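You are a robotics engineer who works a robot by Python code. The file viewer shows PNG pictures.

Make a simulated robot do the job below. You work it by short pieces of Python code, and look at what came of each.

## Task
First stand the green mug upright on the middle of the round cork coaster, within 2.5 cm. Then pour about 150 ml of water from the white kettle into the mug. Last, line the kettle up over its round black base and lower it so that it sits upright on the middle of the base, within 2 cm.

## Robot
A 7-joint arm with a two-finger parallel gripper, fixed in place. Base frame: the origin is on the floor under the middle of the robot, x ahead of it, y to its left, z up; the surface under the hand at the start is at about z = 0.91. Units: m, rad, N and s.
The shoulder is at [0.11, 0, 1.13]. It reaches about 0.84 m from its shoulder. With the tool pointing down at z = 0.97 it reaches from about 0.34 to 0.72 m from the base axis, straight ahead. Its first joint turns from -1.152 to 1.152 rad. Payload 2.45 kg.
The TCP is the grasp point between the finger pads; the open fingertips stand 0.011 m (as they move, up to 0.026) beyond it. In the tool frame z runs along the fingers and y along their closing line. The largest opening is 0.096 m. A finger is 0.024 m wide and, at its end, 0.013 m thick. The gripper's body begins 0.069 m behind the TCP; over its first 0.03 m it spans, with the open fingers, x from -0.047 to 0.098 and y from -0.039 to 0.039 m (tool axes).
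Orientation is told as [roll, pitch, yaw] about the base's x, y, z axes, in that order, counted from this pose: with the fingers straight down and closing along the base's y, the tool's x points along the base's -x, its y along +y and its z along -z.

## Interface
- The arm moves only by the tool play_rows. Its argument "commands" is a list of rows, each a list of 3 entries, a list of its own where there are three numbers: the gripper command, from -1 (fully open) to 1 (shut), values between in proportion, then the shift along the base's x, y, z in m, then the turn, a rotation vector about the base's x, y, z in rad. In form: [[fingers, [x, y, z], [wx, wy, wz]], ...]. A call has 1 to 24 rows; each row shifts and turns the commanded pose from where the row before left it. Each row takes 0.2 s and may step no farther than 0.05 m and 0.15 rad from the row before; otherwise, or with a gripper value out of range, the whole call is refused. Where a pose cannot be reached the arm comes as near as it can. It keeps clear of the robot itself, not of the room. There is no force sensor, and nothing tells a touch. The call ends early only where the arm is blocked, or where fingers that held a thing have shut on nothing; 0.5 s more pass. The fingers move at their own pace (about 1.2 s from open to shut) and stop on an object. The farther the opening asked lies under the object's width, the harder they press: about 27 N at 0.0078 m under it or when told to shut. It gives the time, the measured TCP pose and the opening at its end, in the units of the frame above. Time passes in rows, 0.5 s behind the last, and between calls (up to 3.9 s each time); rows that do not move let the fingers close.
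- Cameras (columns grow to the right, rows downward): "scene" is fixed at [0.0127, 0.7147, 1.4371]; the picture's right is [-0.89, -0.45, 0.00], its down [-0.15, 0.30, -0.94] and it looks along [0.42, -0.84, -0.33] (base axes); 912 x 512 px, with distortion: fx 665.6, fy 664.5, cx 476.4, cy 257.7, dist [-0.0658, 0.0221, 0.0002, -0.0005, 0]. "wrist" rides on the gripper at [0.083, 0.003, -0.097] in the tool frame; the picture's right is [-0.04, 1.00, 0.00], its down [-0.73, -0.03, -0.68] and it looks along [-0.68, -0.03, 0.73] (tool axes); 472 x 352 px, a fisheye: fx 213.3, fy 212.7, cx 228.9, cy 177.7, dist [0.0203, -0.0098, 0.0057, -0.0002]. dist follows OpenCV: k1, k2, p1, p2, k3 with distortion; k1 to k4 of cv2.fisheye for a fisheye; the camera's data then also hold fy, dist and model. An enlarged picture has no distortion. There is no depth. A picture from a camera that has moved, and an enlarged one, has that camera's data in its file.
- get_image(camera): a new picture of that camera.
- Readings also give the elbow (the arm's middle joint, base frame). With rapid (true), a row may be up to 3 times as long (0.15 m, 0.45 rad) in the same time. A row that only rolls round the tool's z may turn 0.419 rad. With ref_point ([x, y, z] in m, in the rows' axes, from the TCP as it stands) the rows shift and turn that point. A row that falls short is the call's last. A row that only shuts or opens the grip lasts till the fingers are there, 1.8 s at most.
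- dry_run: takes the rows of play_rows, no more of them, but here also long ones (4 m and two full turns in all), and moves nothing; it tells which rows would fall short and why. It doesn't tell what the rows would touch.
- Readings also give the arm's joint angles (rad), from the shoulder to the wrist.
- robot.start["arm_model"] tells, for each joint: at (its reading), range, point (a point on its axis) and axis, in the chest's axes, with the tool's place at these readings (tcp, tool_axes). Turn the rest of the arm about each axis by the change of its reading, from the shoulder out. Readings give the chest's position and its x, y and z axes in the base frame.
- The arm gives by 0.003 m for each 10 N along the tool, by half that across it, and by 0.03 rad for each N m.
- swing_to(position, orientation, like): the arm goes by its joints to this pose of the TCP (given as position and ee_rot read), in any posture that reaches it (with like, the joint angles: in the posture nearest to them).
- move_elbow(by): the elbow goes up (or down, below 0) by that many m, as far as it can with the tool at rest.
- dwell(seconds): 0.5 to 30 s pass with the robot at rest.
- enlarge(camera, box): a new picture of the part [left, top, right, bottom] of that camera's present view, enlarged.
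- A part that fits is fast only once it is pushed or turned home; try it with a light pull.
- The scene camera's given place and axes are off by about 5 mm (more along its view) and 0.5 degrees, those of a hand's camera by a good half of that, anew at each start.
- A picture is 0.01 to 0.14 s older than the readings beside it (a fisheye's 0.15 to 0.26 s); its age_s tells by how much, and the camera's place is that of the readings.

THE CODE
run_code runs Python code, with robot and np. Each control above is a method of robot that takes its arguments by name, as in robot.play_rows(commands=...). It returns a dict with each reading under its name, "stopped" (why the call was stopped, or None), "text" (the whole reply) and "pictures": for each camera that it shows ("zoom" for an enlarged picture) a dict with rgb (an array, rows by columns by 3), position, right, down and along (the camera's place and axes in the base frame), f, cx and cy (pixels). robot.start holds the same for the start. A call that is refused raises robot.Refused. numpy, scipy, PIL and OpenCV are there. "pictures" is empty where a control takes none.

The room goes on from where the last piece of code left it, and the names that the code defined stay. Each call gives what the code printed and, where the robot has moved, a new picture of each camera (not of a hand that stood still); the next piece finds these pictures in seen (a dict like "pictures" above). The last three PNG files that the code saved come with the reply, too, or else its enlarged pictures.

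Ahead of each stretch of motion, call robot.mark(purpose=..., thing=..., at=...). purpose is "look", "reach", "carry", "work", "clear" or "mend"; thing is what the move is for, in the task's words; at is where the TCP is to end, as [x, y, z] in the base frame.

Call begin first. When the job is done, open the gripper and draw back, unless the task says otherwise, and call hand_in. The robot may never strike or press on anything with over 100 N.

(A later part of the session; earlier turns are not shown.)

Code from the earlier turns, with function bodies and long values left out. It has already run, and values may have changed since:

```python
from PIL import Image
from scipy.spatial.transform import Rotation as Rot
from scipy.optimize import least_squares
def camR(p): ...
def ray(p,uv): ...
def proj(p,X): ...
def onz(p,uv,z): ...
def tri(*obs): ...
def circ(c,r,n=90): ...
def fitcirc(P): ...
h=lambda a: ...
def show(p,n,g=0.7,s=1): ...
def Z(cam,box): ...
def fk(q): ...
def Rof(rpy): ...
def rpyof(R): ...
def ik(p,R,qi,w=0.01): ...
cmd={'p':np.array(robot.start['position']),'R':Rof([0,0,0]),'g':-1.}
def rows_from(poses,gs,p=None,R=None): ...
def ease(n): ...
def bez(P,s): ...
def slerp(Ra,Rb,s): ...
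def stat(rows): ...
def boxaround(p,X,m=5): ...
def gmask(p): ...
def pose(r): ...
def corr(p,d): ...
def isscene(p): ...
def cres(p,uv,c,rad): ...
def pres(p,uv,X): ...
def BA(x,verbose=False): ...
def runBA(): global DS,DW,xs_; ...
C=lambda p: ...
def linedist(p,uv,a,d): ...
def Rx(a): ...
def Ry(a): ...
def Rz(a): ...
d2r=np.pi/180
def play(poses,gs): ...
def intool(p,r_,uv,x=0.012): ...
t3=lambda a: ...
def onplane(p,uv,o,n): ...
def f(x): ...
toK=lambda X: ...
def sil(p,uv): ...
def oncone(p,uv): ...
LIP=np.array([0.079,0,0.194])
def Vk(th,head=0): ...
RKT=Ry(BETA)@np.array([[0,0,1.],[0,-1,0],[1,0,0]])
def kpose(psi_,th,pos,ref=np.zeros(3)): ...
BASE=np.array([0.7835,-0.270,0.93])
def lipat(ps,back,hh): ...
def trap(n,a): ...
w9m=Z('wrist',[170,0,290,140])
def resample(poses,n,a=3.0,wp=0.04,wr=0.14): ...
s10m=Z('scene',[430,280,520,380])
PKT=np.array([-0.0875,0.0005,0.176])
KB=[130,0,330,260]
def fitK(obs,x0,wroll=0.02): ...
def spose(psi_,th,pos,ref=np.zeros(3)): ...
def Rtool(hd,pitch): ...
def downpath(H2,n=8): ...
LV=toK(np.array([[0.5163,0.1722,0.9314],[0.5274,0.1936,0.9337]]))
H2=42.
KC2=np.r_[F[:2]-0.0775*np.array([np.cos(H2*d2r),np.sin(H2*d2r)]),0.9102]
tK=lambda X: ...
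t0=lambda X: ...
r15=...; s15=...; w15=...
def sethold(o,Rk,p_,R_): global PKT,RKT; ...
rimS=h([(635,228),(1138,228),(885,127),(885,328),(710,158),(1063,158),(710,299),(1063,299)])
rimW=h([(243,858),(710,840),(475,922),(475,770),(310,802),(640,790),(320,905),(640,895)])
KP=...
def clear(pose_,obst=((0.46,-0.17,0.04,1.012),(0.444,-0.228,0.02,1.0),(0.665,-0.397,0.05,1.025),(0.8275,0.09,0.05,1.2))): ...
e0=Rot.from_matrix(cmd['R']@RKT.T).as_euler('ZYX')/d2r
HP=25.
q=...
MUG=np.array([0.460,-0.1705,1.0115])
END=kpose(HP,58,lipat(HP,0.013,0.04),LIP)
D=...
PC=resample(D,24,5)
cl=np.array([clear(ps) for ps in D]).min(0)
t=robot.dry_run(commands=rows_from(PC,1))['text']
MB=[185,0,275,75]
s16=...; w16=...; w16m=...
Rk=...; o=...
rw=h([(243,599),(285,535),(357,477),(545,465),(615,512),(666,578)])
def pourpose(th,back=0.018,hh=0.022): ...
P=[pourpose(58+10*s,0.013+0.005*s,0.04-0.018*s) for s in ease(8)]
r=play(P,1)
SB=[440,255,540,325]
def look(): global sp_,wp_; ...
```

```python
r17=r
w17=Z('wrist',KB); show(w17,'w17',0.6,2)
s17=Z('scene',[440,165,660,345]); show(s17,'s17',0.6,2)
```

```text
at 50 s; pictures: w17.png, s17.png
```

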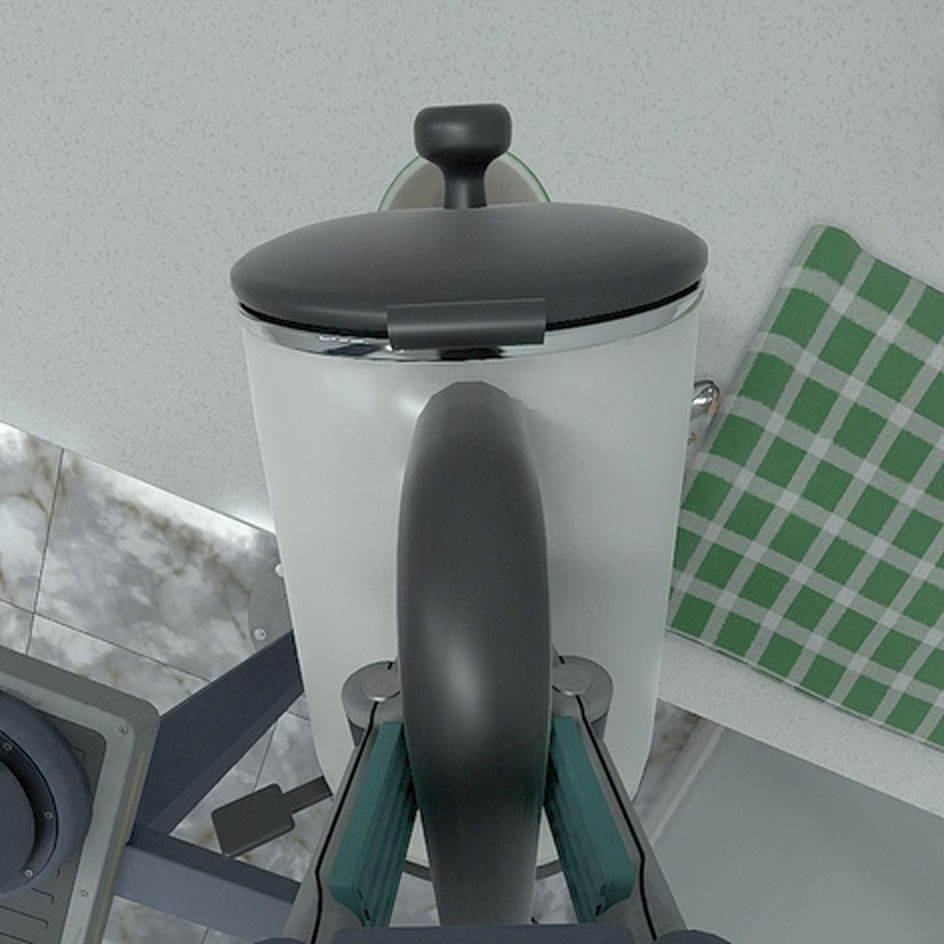

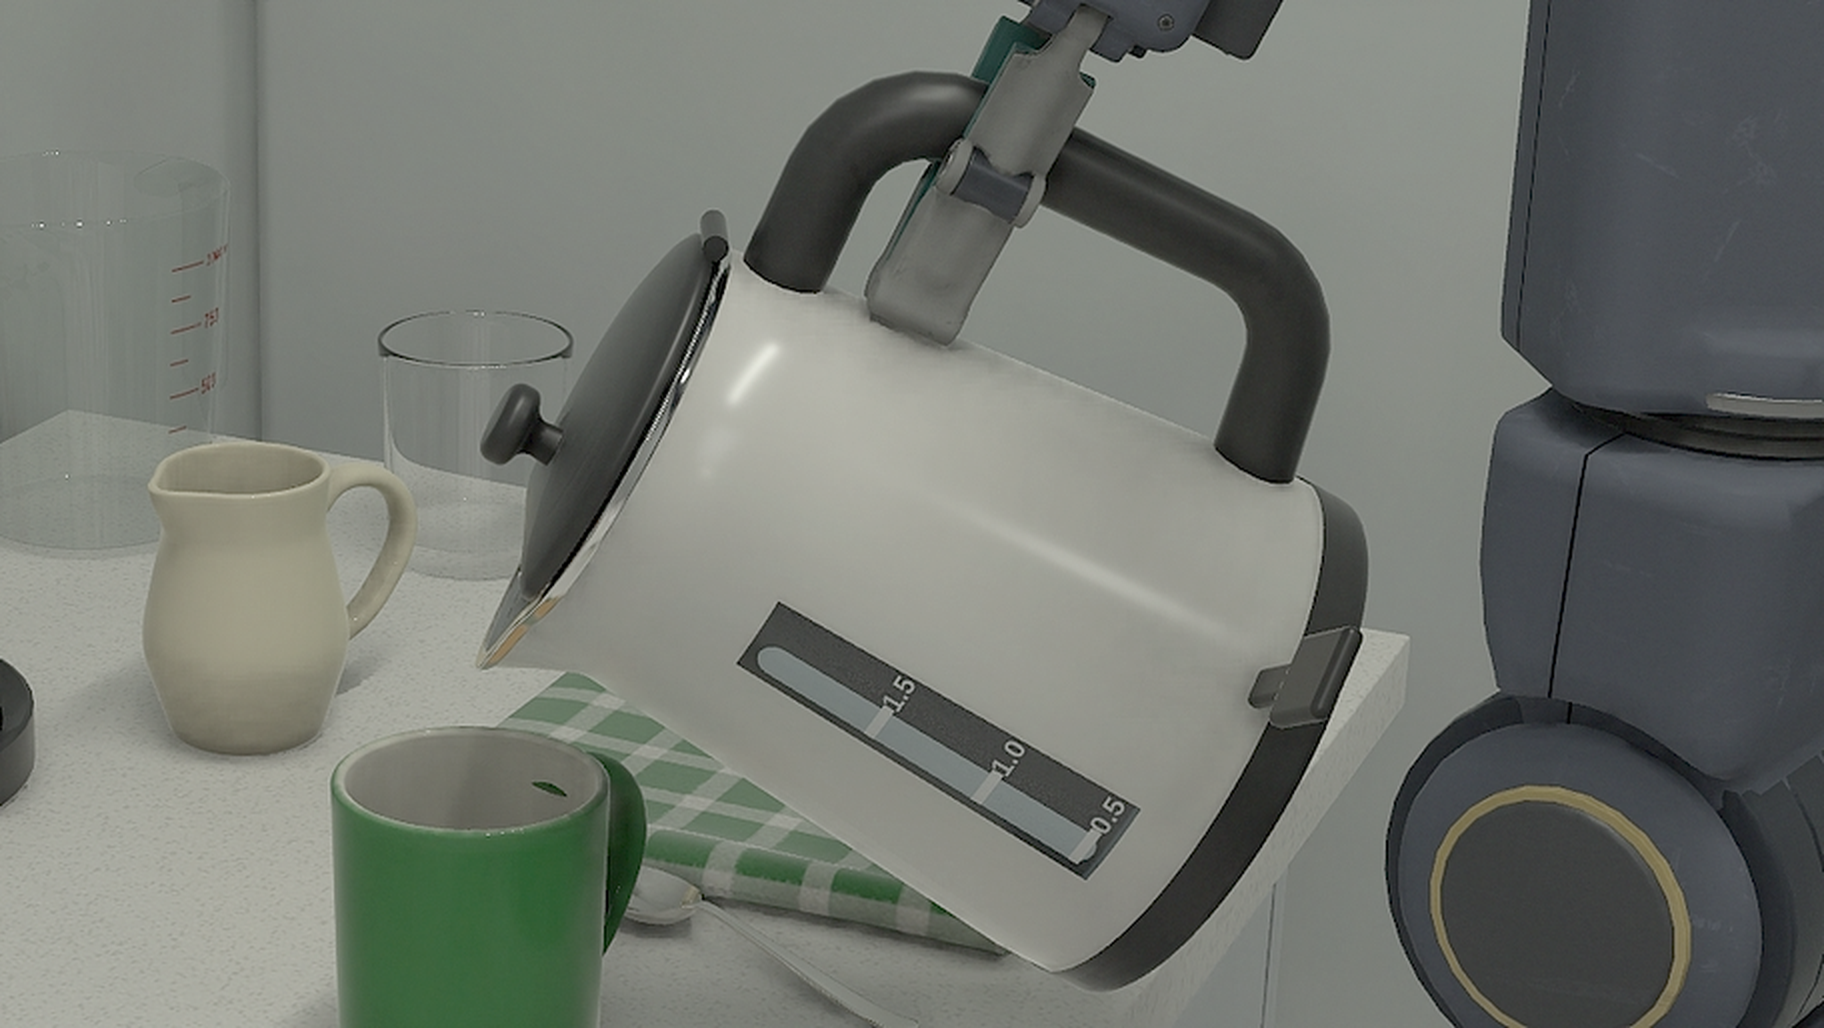

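```python
o,Rk=fitK([(s17,'g_tl',h((737,662))),(s17,'g_tr',h((779,602))),(s17,'g_bl',h((1086,879))),(s17,'g_br',h((1139,809))),(s17,'tip',h((481,669))),(s17,'knob',h((511,424))),(s17,'hl',h((715,247))),
 (w17,'knob',h((463,134))),(w17,'hl',h((388,327))),(w17,'hr',h((545,321)))],np.r_[0.25,-0.27,1.0,HP*d2r,1.0,0],0)
print('lip rel mug',(o+Rk@LIP-MUG)@Rz(HP*d2r)); PKT15,RKT15=PKT.copy(),RKT.copy(); sethold(o,Rk,*pose(r17)); o17,Rk17=o,Rk
# automatic tracker: planar pose of the kettle from its gauge + lid in the scene picture
from scipy.ndimage import map_coordinates, gaussian_filter
TB=[440,165,660,345]
aa,zz=np.meshgrid(np.linspace(62,95,50)*d2r,np.linspace(0.026,0.153,160)); rr=0.0785-(zz-0.02)*0.1
GP=np.c_[(rr*np.cos(aa)).ravel(),(rr*np.sin(aa)).ravel(),zz.ravel()]
def samp(p,im,o_,R_):
    u=proj(C(p),o_+GP@R_.T); v=map_coordinates(im,[u[:,1],u[:,0]],order=1); return (v-v.mean())/v.std()
gray=lambda p,s:gaussian_filter(p['rgb'].astype(float).mean(2),s)
TPL={s:samp(s17,gray(s17,s),o17,Rk17) for s in (8,3,1)}
AY=Rz(HP*d2r)[:,1]; AXh=Rz(HP*d2r)[:,0]; GM=GP.mean(0); tx=np.zeros(3)
def kp(x):
    R_=Rot.from_rotvec(AY*x[2]).as_matrix()@Rk17; return o17+Rk17@GM+AXh*x[0]+[0,0,x[1]]-R_@GM,R_
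def track():
    global tx,st_
    st_=Z('scene',TB)
    for s in (8,3,1):
        im=gray(st_,s); sol=least_squares(lambda x:samp(st_,im,*kp(x-1))-TPL[s],tx+1,x_scale=[0.01,0.01,0.1],diff_step=1e-4); tx=sol.x-1
    o_,R_=kp(tx); th=np.arccos(R_[2,2])/d2r
    print('tilt %.2f'%th,'lip rel mug',(o_+R_@LIP-MUG)@Rz(HP*d2r),'fit %.2f'%np.sqrt((sol.fun**2).mean()),'V',round(Vk(th)),'tool pitch %.2f'%(np.arctan2(-cmd['R'][2,2],cmd['R'][:,2]@AXh)/d2r)); return o_,R_
track()
def turn(c,deg,shift,n):
    return [(c+Rot.from_rotvec(AY*deg*d2r*s).as_matrix()@(cmd['p']-c)+s*(AXh*shift[0]+AY*shift[1]+np.array([0,0,shift[2]])),Rot.from_rotvec(AY*deg*d2r*s).as_matrix()@cmd['R']) for s in ease(n)]
r=play(turn(cmd['p']-0.025*cmd['R'][:,2],7,[0,0.002,0.003],5),1)
o,Rk=track(); look(); show(st_,'st',0.6,1)
```

```text
origin [ 0.2698 -0.2631  1.0248] heading,tilt,roll [23.1349 62.0679 -1.9897] rms 0.0005132681892359314 lowest 0.9563677748502585
lip rel mug [-0.003  -0.0036  0.0344]
tcp in K [-0.0911  0.0007  0.1429] tool z in K [ 0.9981  0.0213 -0.0571] y [ 0.0206 -0.9997 -0.0133]
tilt 62.09 lip rel mug [-0.003  -0.0036  0.0344] fit 0.01 V 731 tool pitch 65.42
time: 51.6
position: [0.3416, -0.2234, 1.1739]
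ee_rot: [-0.006, 0.311, -2.706]
finger_gap: 0.0064
joint angles: [0.223, -0.051, -0.723, 1.946, 0.293, 1.197, 1.655]
elbow: [0.1088, -0.0175, 1.4522]
joints allow a turn about the tool's z of: [1.222, -5.411]
err [ 0.0001 -0.0002 -0.0003] [-0.0034 -0.0062  0.0014]
tilt 66.99 lip rel mug [-0.0147 -0.0036  0.026 ] fit 0.07 V 517 tool pitch 72.42
at 52 s; pictures: scene, wrist, sp.png, wp.png, st.png
```

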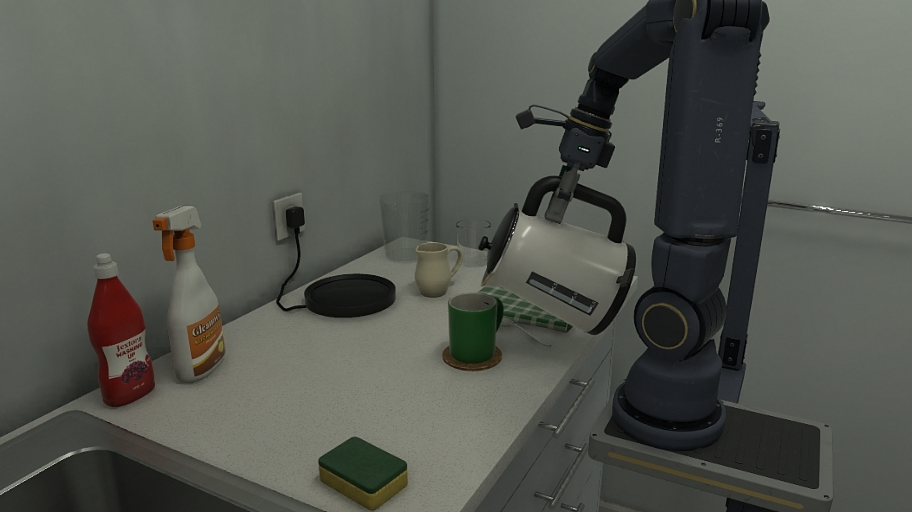

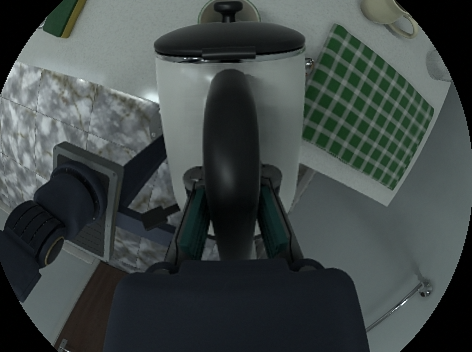

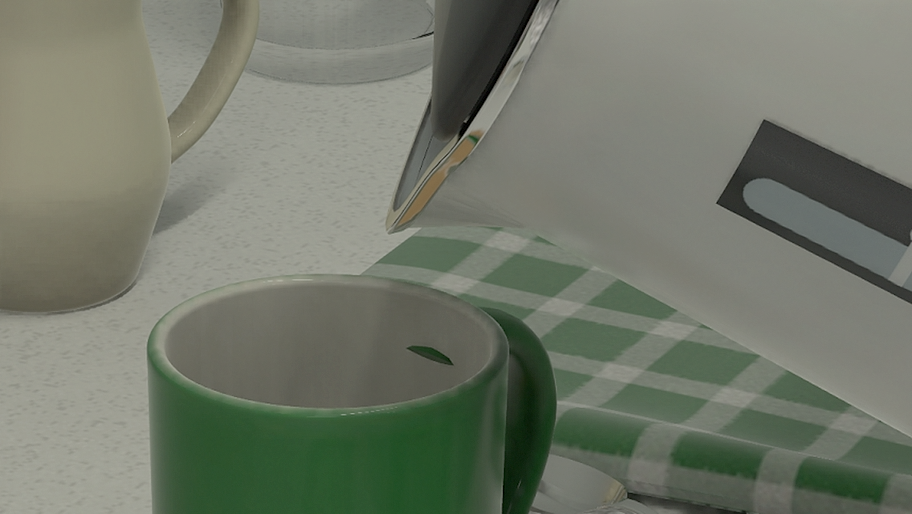

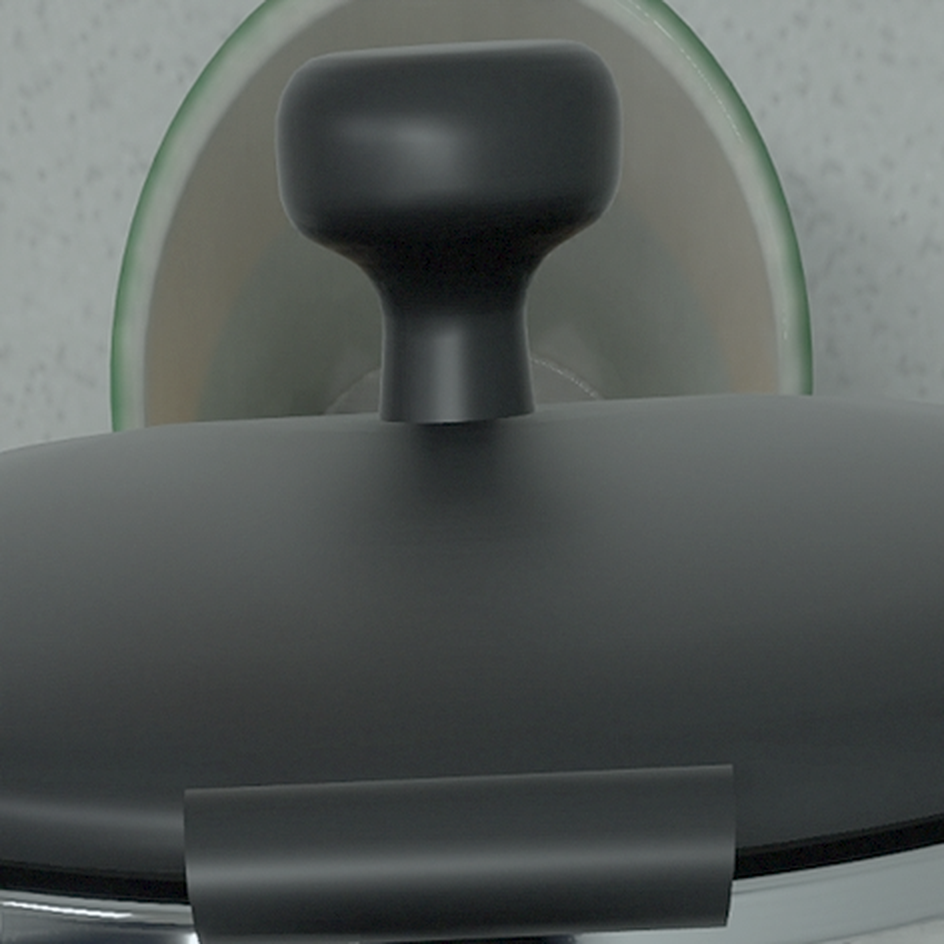

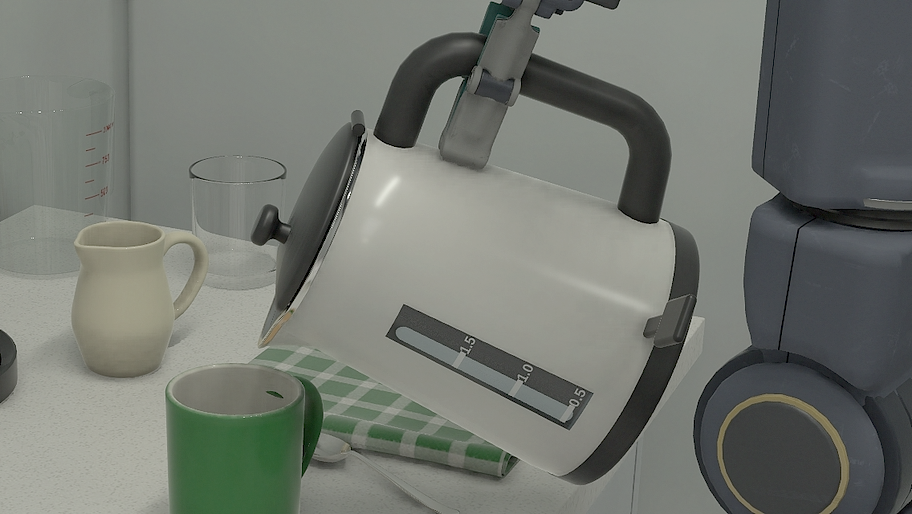

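```python
wp_empty=wp_; sp_empty=sp_
def step(deg,n,back=0.016,hh=0.024,frac=0.8):
    global o,Rk,r
    lip=o+Rk@LIP; rel=(lip-MUG)@Rz(HP*d2r); g=cmd['p']-0.025*cmd['R'][:,2]
    r=play(turn(g+frac*(lip-g),deg,[-back-rel[0],0,hh-rel[2]],n),1)
    look(); o,Rk=track()
step(3.5,4)
```

```text
time: 54.2
position: [0.3453, -0.2213, 1.1767]
ee_rot: [-0.015, 0.243, -2.712]
finger_gap: 0.0064
joint angles: [0.204, -0.037, -0.689, 1.911, 0.23, 1.22, 1.742]
elbow: [0.1146, -0.0212, 1.4507]
joints allow a turn about the tool's z of: [1.222, -4.712]
err [-0.001  -0.0004 -0.0008] [ 0.0018  0.0038 -0.002 ]
tilt 64.95 lip rel mug [-0.0026 -0.0036  0.0354] fit 0.04 V 602 tool pitch 75.92
at 55 s; pictures: scene, wrist, sp.png, wp.png
```

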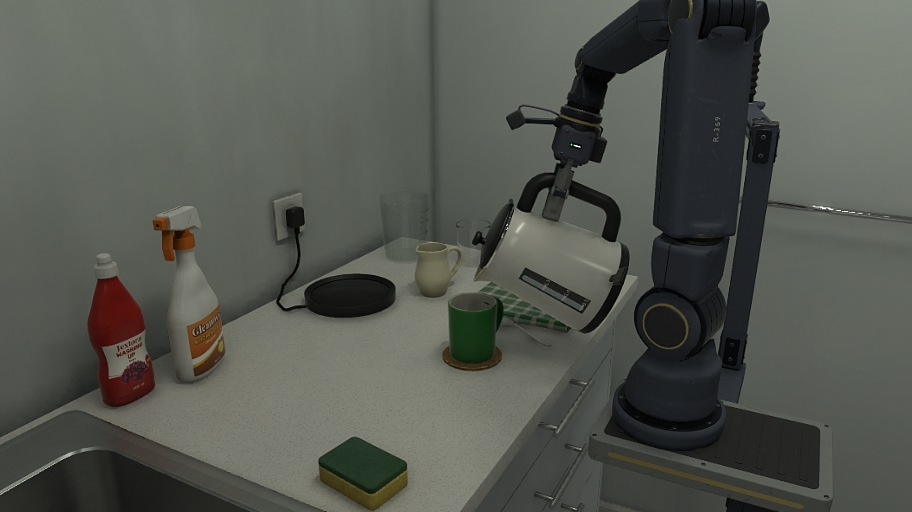

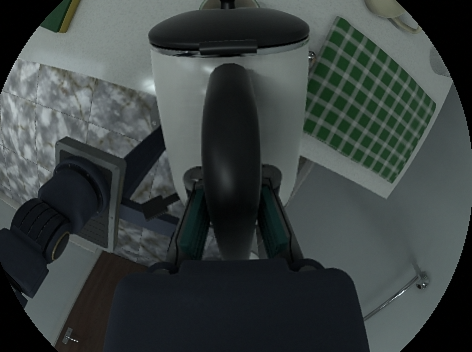

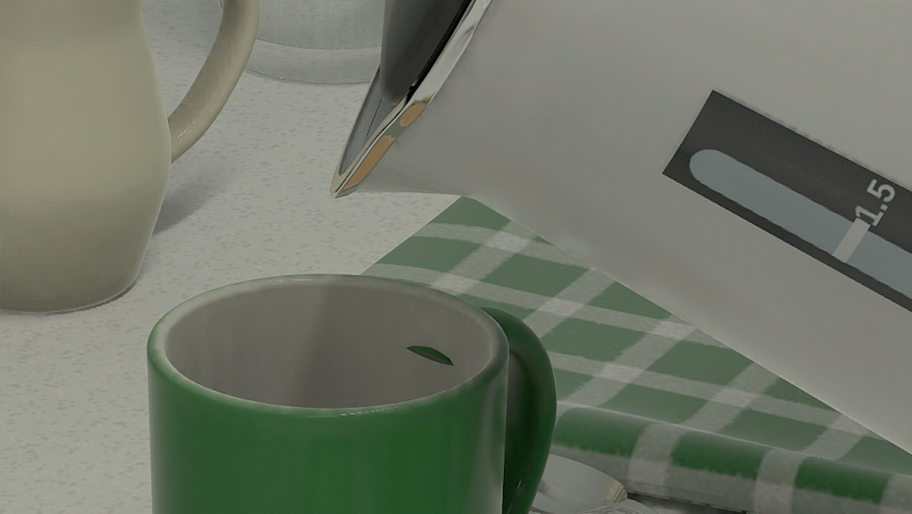

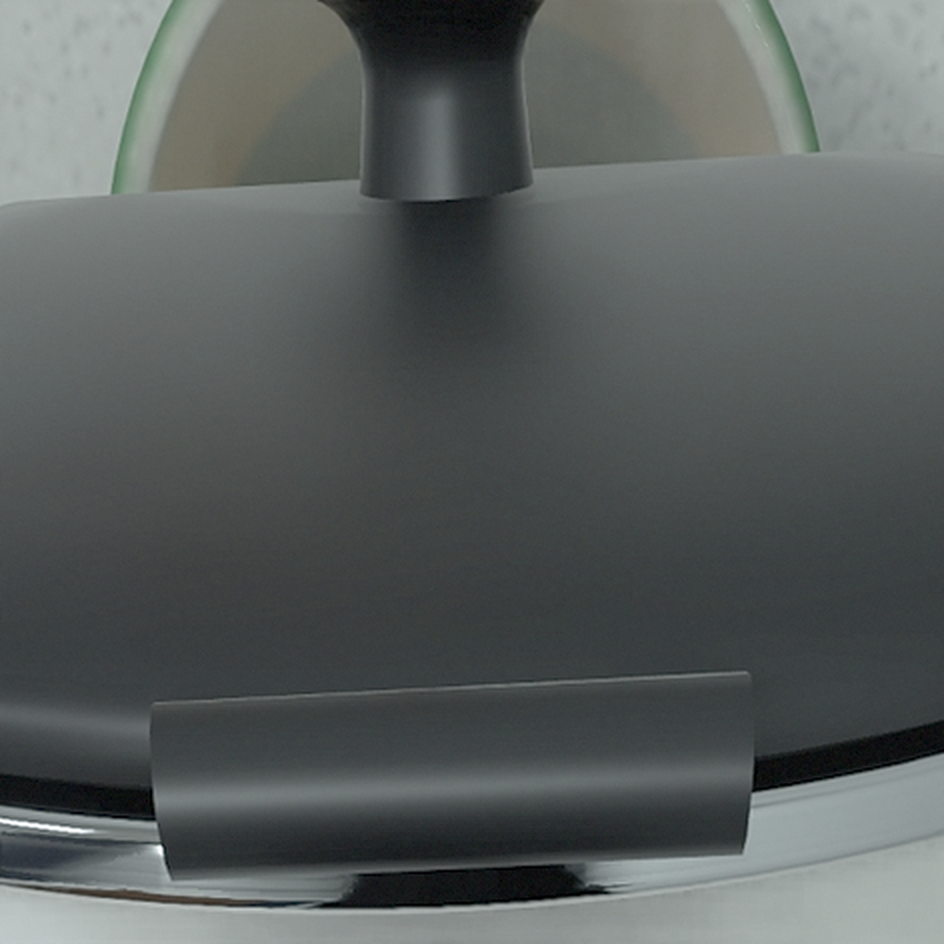

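```python
o,Rk=track()
sg=Z('scene',[510,150,620,235]); show(sg,'sg',0.6,2)
wg=Z('wrist',KB); show(wg,'wg',0.6,2)
pt,Rt=pose(r); print('tcp in K',Rk.T@(pt-o),[Rk.T@(pt+Rt@np.array(a)-o) for a in ([0.012,0,0.0265],[-0.012,0,0.0265],[0.012,0,-0.017],[-0.012,0,-0.017])])
```

```text
tilt 64.94 lip rel mug [-0.0025 -0.0036  0.0354] fit 0.04 V 603 tool pitch 75.92
tcp in K [-0.0907  0.0037  0.1377] [array([-0.0624,  0.0044,  0.1444]), array([-0.0671,  0.0046,  0.1208]), array([-0.1051,  0.0031,  0.1528]), array([-0.1097,  0.0034,  0.1292])]
at 56 s; pictures: sg.png, wg.png
```

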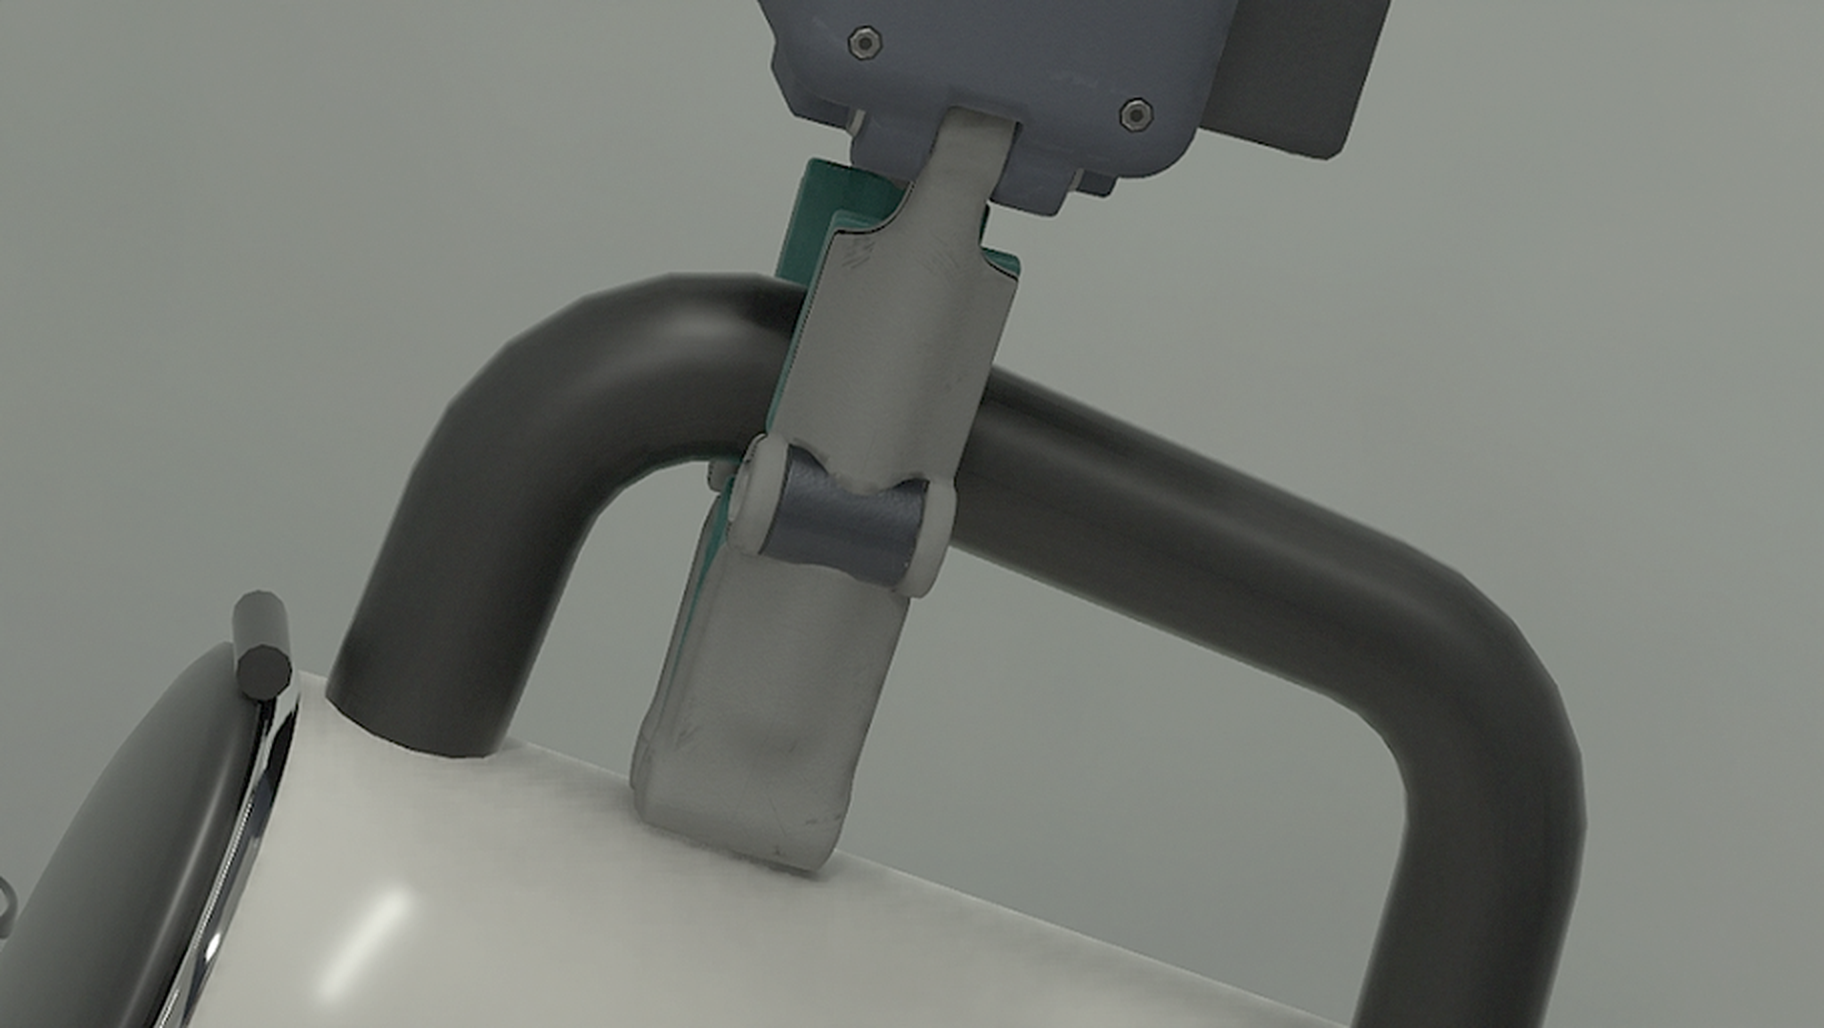

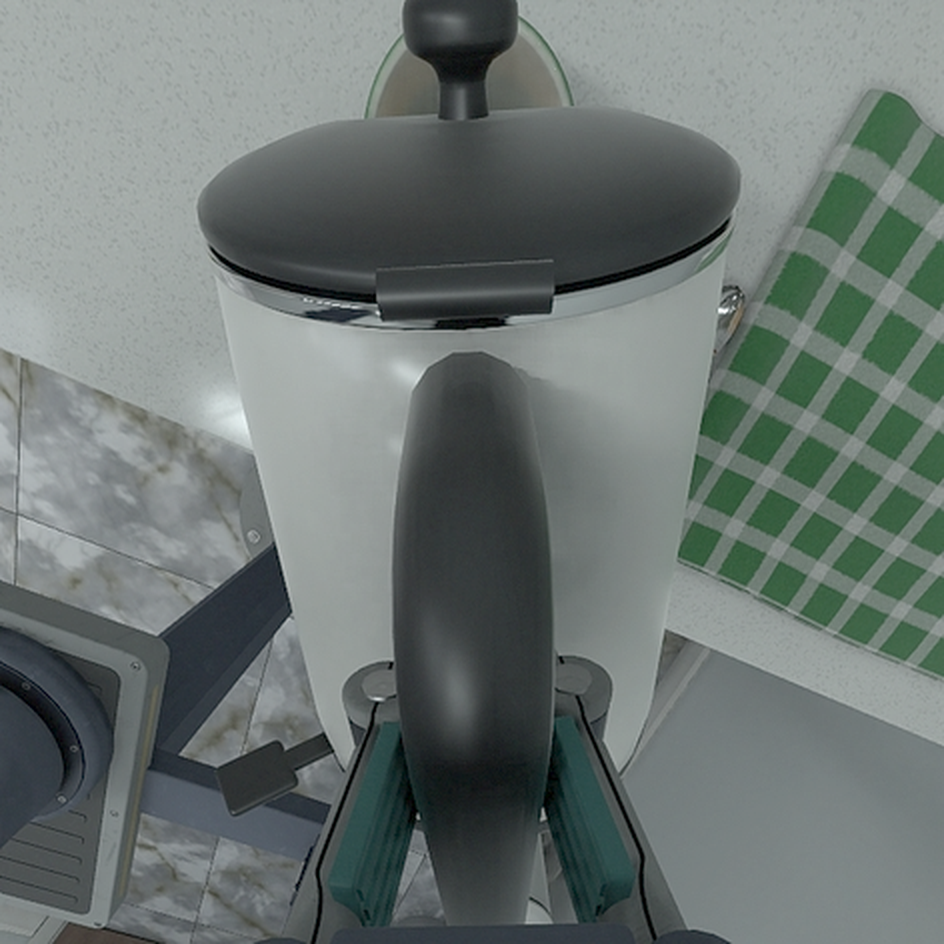

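```python
r=play(turn(cmd['p']-0.025*cmd['R'][:,2],4.5,[-0.001,0.001,0.0],5),1)
look(); o,Rk=track()
```

```text
time: 57.2
position: [0.345, -0.2217, 1.1781]
ee_rot: [-0.01, 0.17, -2.71]
finger_gap: 0.0064
joint angles: [0.188, -0.03, -0.665, 1.895, 0.155, 1.237, 1.806]
elbow: [0.1193, -0.02, 1.4545]
joints allow a turn about the tool's z of: [1.047, -4.712]
err [ 0.0018 -0.0004  0.001 ] [-0.     -0.0031 -0.0011]
tilt 69.32 lip rel mug [-0.015  -0.0036  0.0264] fit 0.08 V 425 tool pitch 80.42
at 58 s; pictures: scene, wrist, sp.png, wp.png
```

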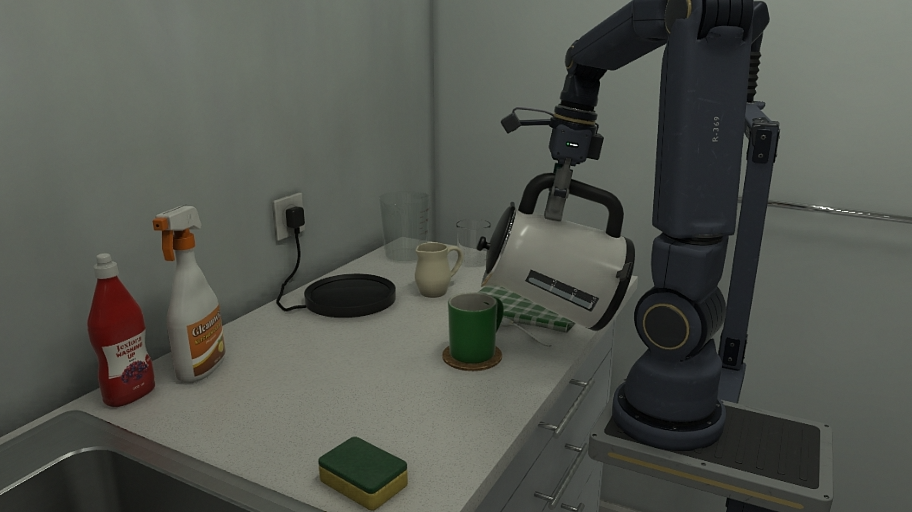

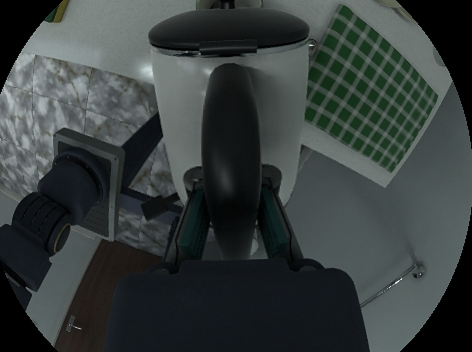

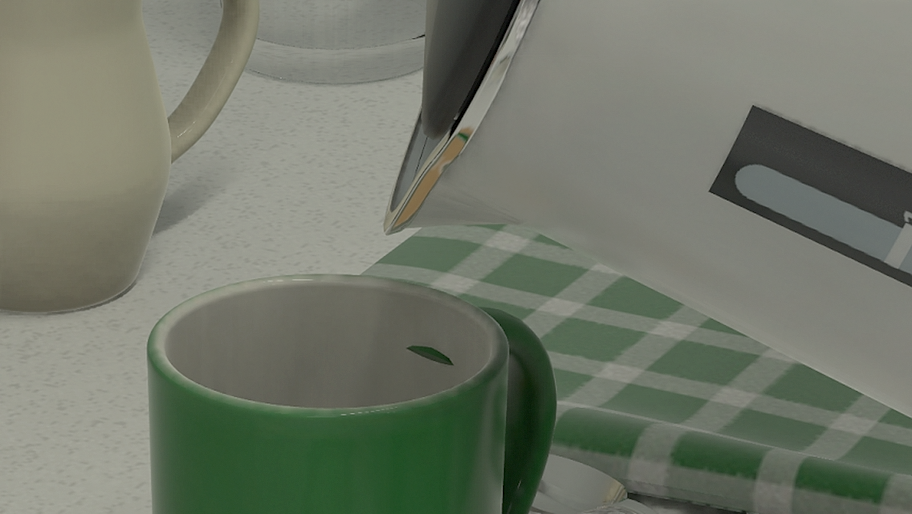

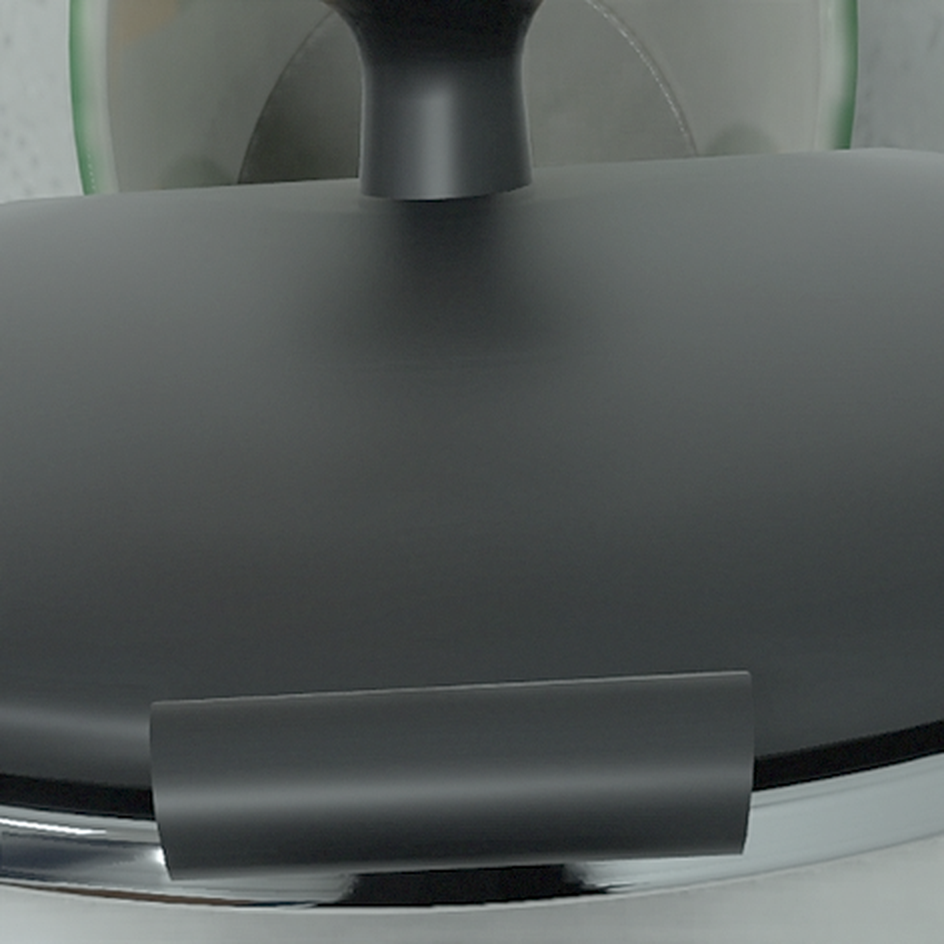

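```python
wp_empty=wp_; sp_empty=sp_
def stream(p):
    a=gray(p,1.0); b=gray(sp_empty,1.0); a=a*b[330:500,10:130].mean()/a[330:500,10:130].mean()
    return np.abs(a-b)[246:272,330:420].mean(0).max()
HIST=[]
for k in range(3):
    step(1.2,2,back=0.014,hh=0.0264,frac=1.0); sv=stream(sp_); print('stream',sv); HIST.append((r['time'],np.arccos(Rk[2,2])/d2r,sp_,wp_))
    if sv>3.5: break
```

```text
time: 59.2
position: [0.3468, -0.219, 1.179]
ee_rot: [-0.009, 0.146, -2.712]
finger_gap: 0.0064
joint angles: [0.18, -0.024, -0.651, 1.881, 0.133, 1.246, 1.838]
elbow: [0.1226, -0.0174, 1.4522]
joints allow a turn about the tool's z of: [1.047, -4.712]
err [-0.      0.0006 -0.0005] [-0.0021 -0.0008 -0.0032]
tilt 70.51 lip rel mug [-0.0147 -0.0036  0.0257] fit 0.08 V 382 tool pitch 81.62
stream 0.42404179300250067
time: 60.5
position: [0.3512, -0.2187, 1.1831]
ee_rot: [-0.008, 0.124, -2.711]
finger_gap: 0.0064
joint angles: [0.169, -0.016, -0.639, 1.861, 0.115, 1.265, 1.869]
elbow: [0.1233, -0.0185, 1.4526]
joints allow a turn about the tool's z of: [1.047, -4.887]
err [ 0.001  -0.0007  0.0007] [-0.0034 -0.0002 -0.0023]
tilt 71.61 lip rel mug [-0.0136 -0.0036  0.0274] fit 0.08 V 342 tool pitch 82.82
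stream 0.8510124891709008
time: 62.0
position: [0.3508, -0.217, 1.1849]
ee_rot: [-0.006, 0.105, -2.704]
finger_gap: 0.0064
joint angles: [0.162, -0.016, -0.632, 1.854, 0.098, 1.274, 1.883]
elbow: [0.1238, -0.0182, 1.4498]
joints allow a turn about the tool's z of: [1.047, -4.887]
err [-0.0018 -0.0001  0.0013] [-0.0043 -0.0028  0.0045]
tilt 72.76 lip rel mug [-0.0151 -0.0036  0.0263] fit 0.08 V 304 tool pitch 84.02
stream 0.6036415498220761
at 63 s; pictures: scene, wrist, sp.png, wp.png
```

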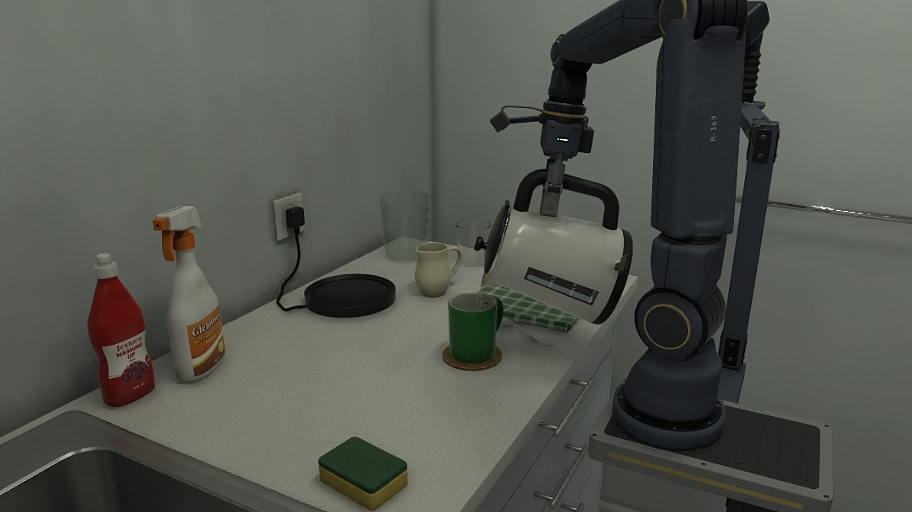

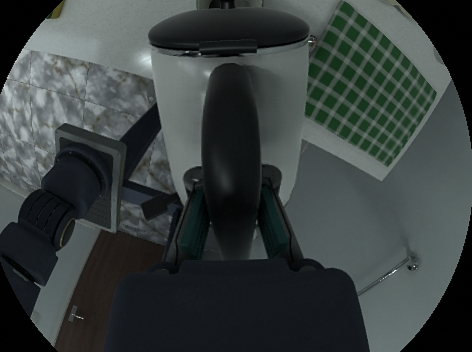

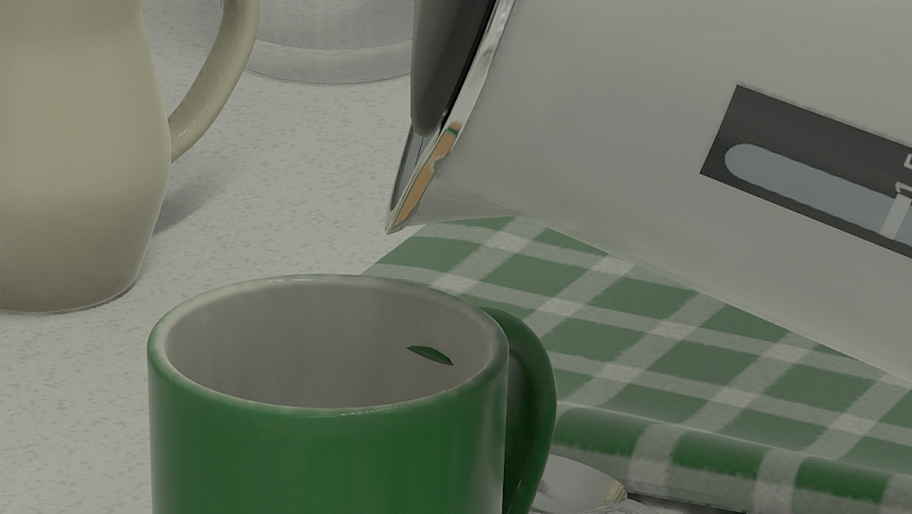

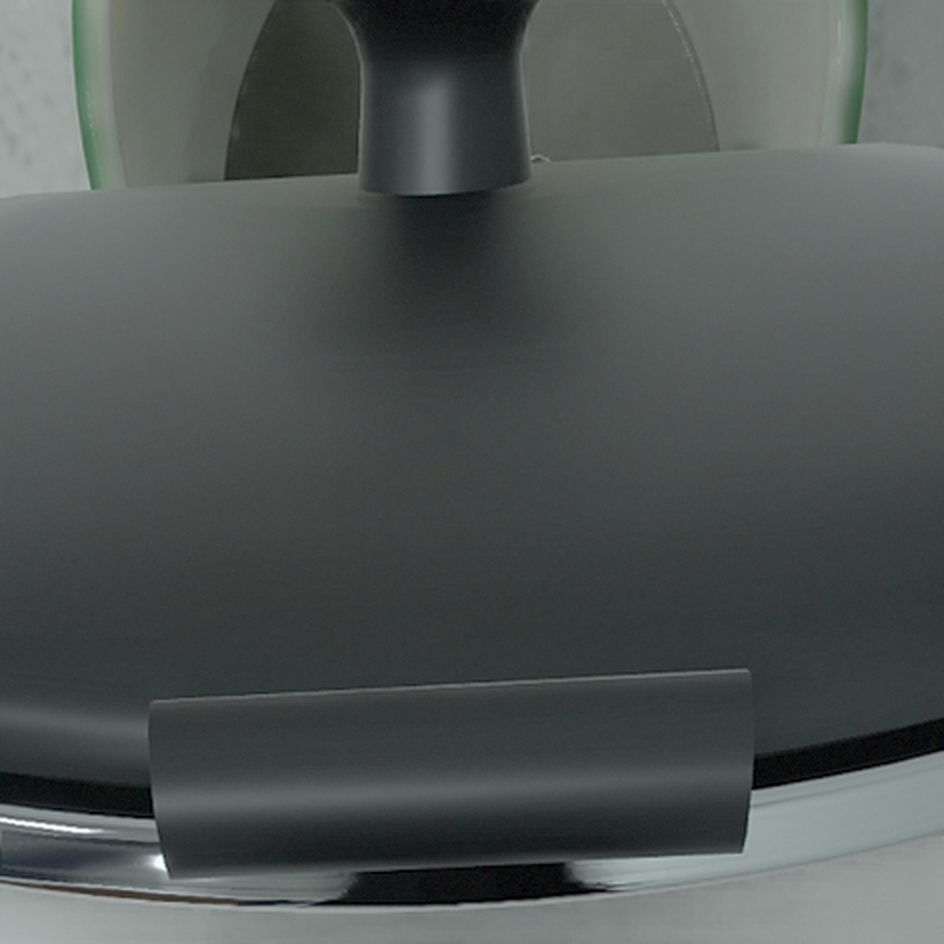

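```python
a=seen['scene']['rgb'][265:325,440:530]; Image.fromarray((255*(a/255.)**0.7).astype(np.uint8)).resize((900,600),Image.BICUBIC).save('crop.png')
st_prev=st_
look(); o,Rk=track()
```

```text
tilt 72.73 lip rel mug [-0.015  -0.0036  0.0263] fit 0.09 V 305 tool pitch 84.02
at 68 s; pictures: crop.png, sp.png, wp.png
```

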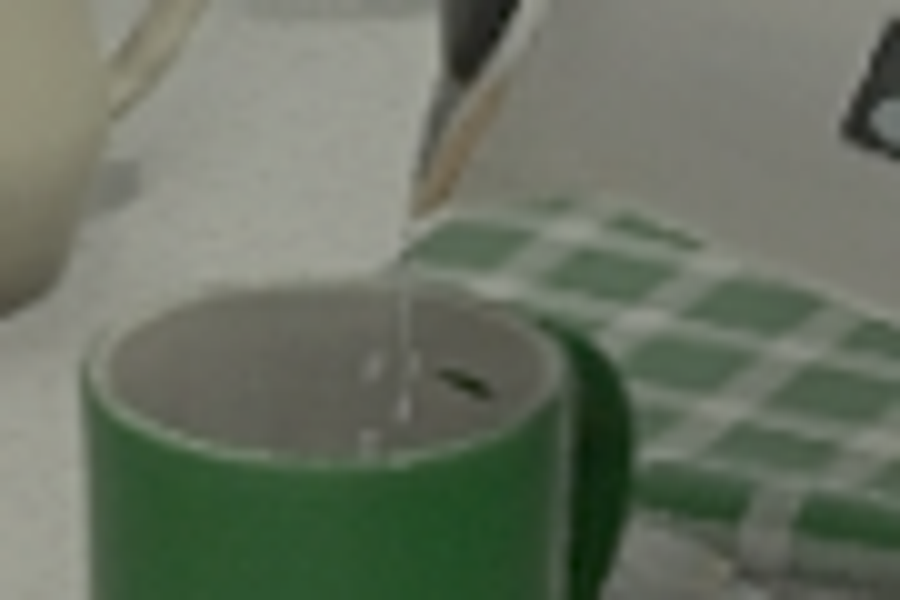

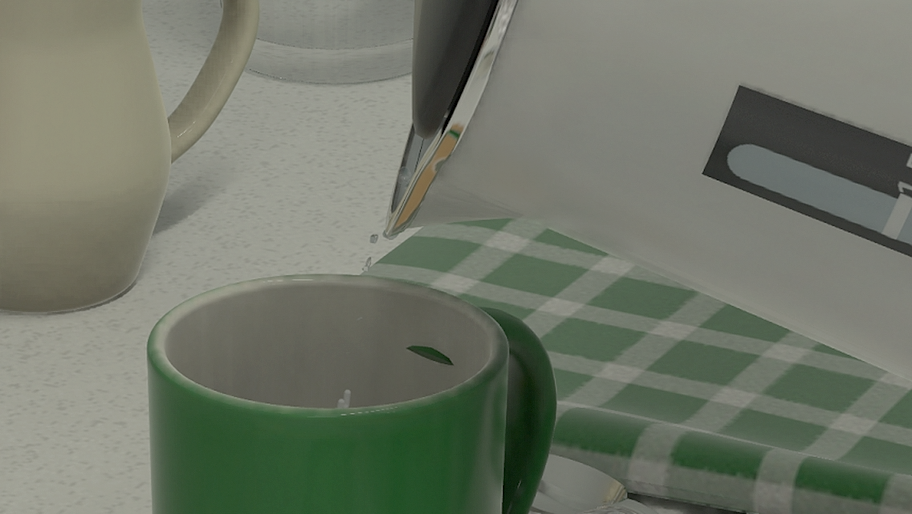

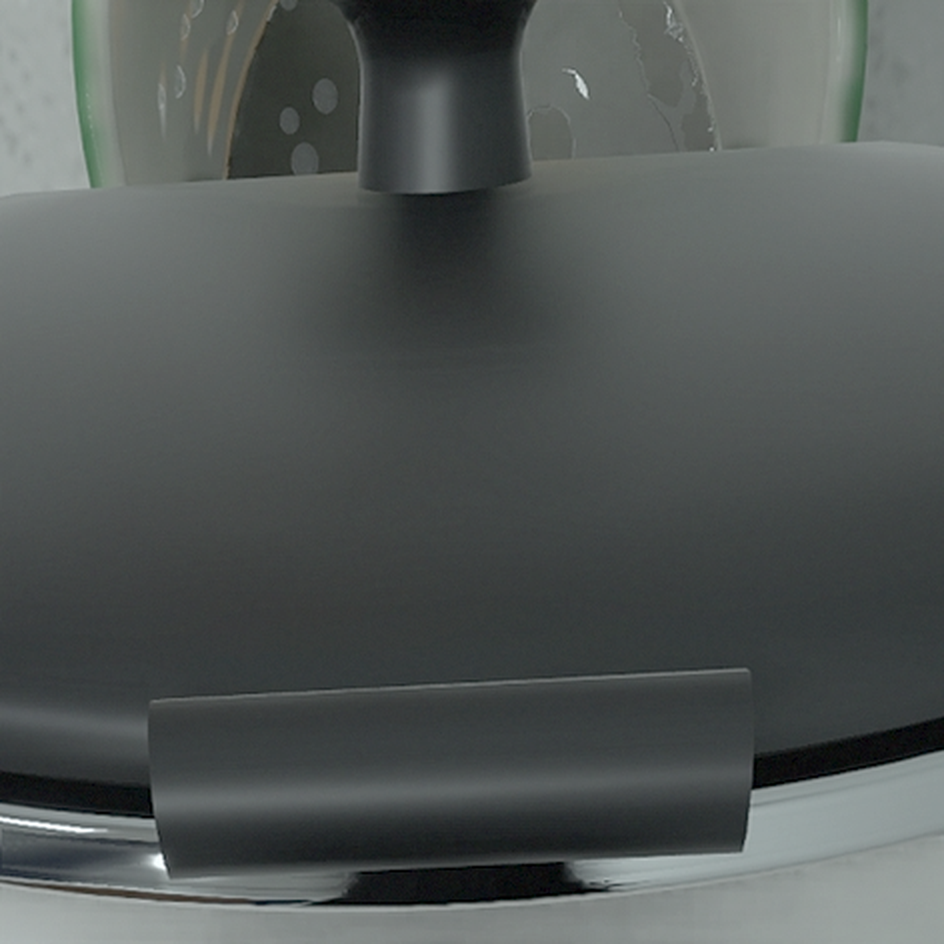

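```python
HIST.append((68,72.73,sp_,wp_))
step(3.3,10,back=0.013,hh=0.022,frac=1.0); HIST.append((r['time'],np.arccos(Rk[2,2])/d2r,sp_,wp_))
for hd in (0,0.003,0.0055): print(hd,[(t,round(Vk(72.2,hd)-Vk(t,hd))) for t in (72.7,75,76,76.5,77,77.5,78)])
```

```text
time: 73.8
position: [0.3624, -0.2135, 1.1863]
ee_rot: [-0.003, 0.051, -2.708]
finger_gap: 0.0064
joint angles: [0.138, 0.014, -0.602, 1.822, 0.059, 1.295, 1.951]
elbow: [0.1338, -0.0206, 1.4505]
joints allow a turn about the tool's z of: [1.047, -4.887]
err [ 0.0002 -0.0011  0.0014] [-0.0054 -0.0072  0.0007]
tilt 75.65 lip rel mug [-0.0109 -0.0036  0.0224] fit 0.09 V 215 tool pitch 87.32
0 [(72.7, 17), (75, 89), (76, 117), (76.5, 132), (77, 145), (77.5, 159), (78, 171)]
0.003 [(72.7, 18), (75, 94), (76, 126), (76.5, 141), (77, 155), (77.5, 169), (78, 183)]
0.0055 [(72.7, 19), (75, 100), (76, 133), (76.5, 148), (77, 164), (77.5, 179), (78, 194)]
at 75 s; pictures: scene, wrist, sp.png, wp.png
```

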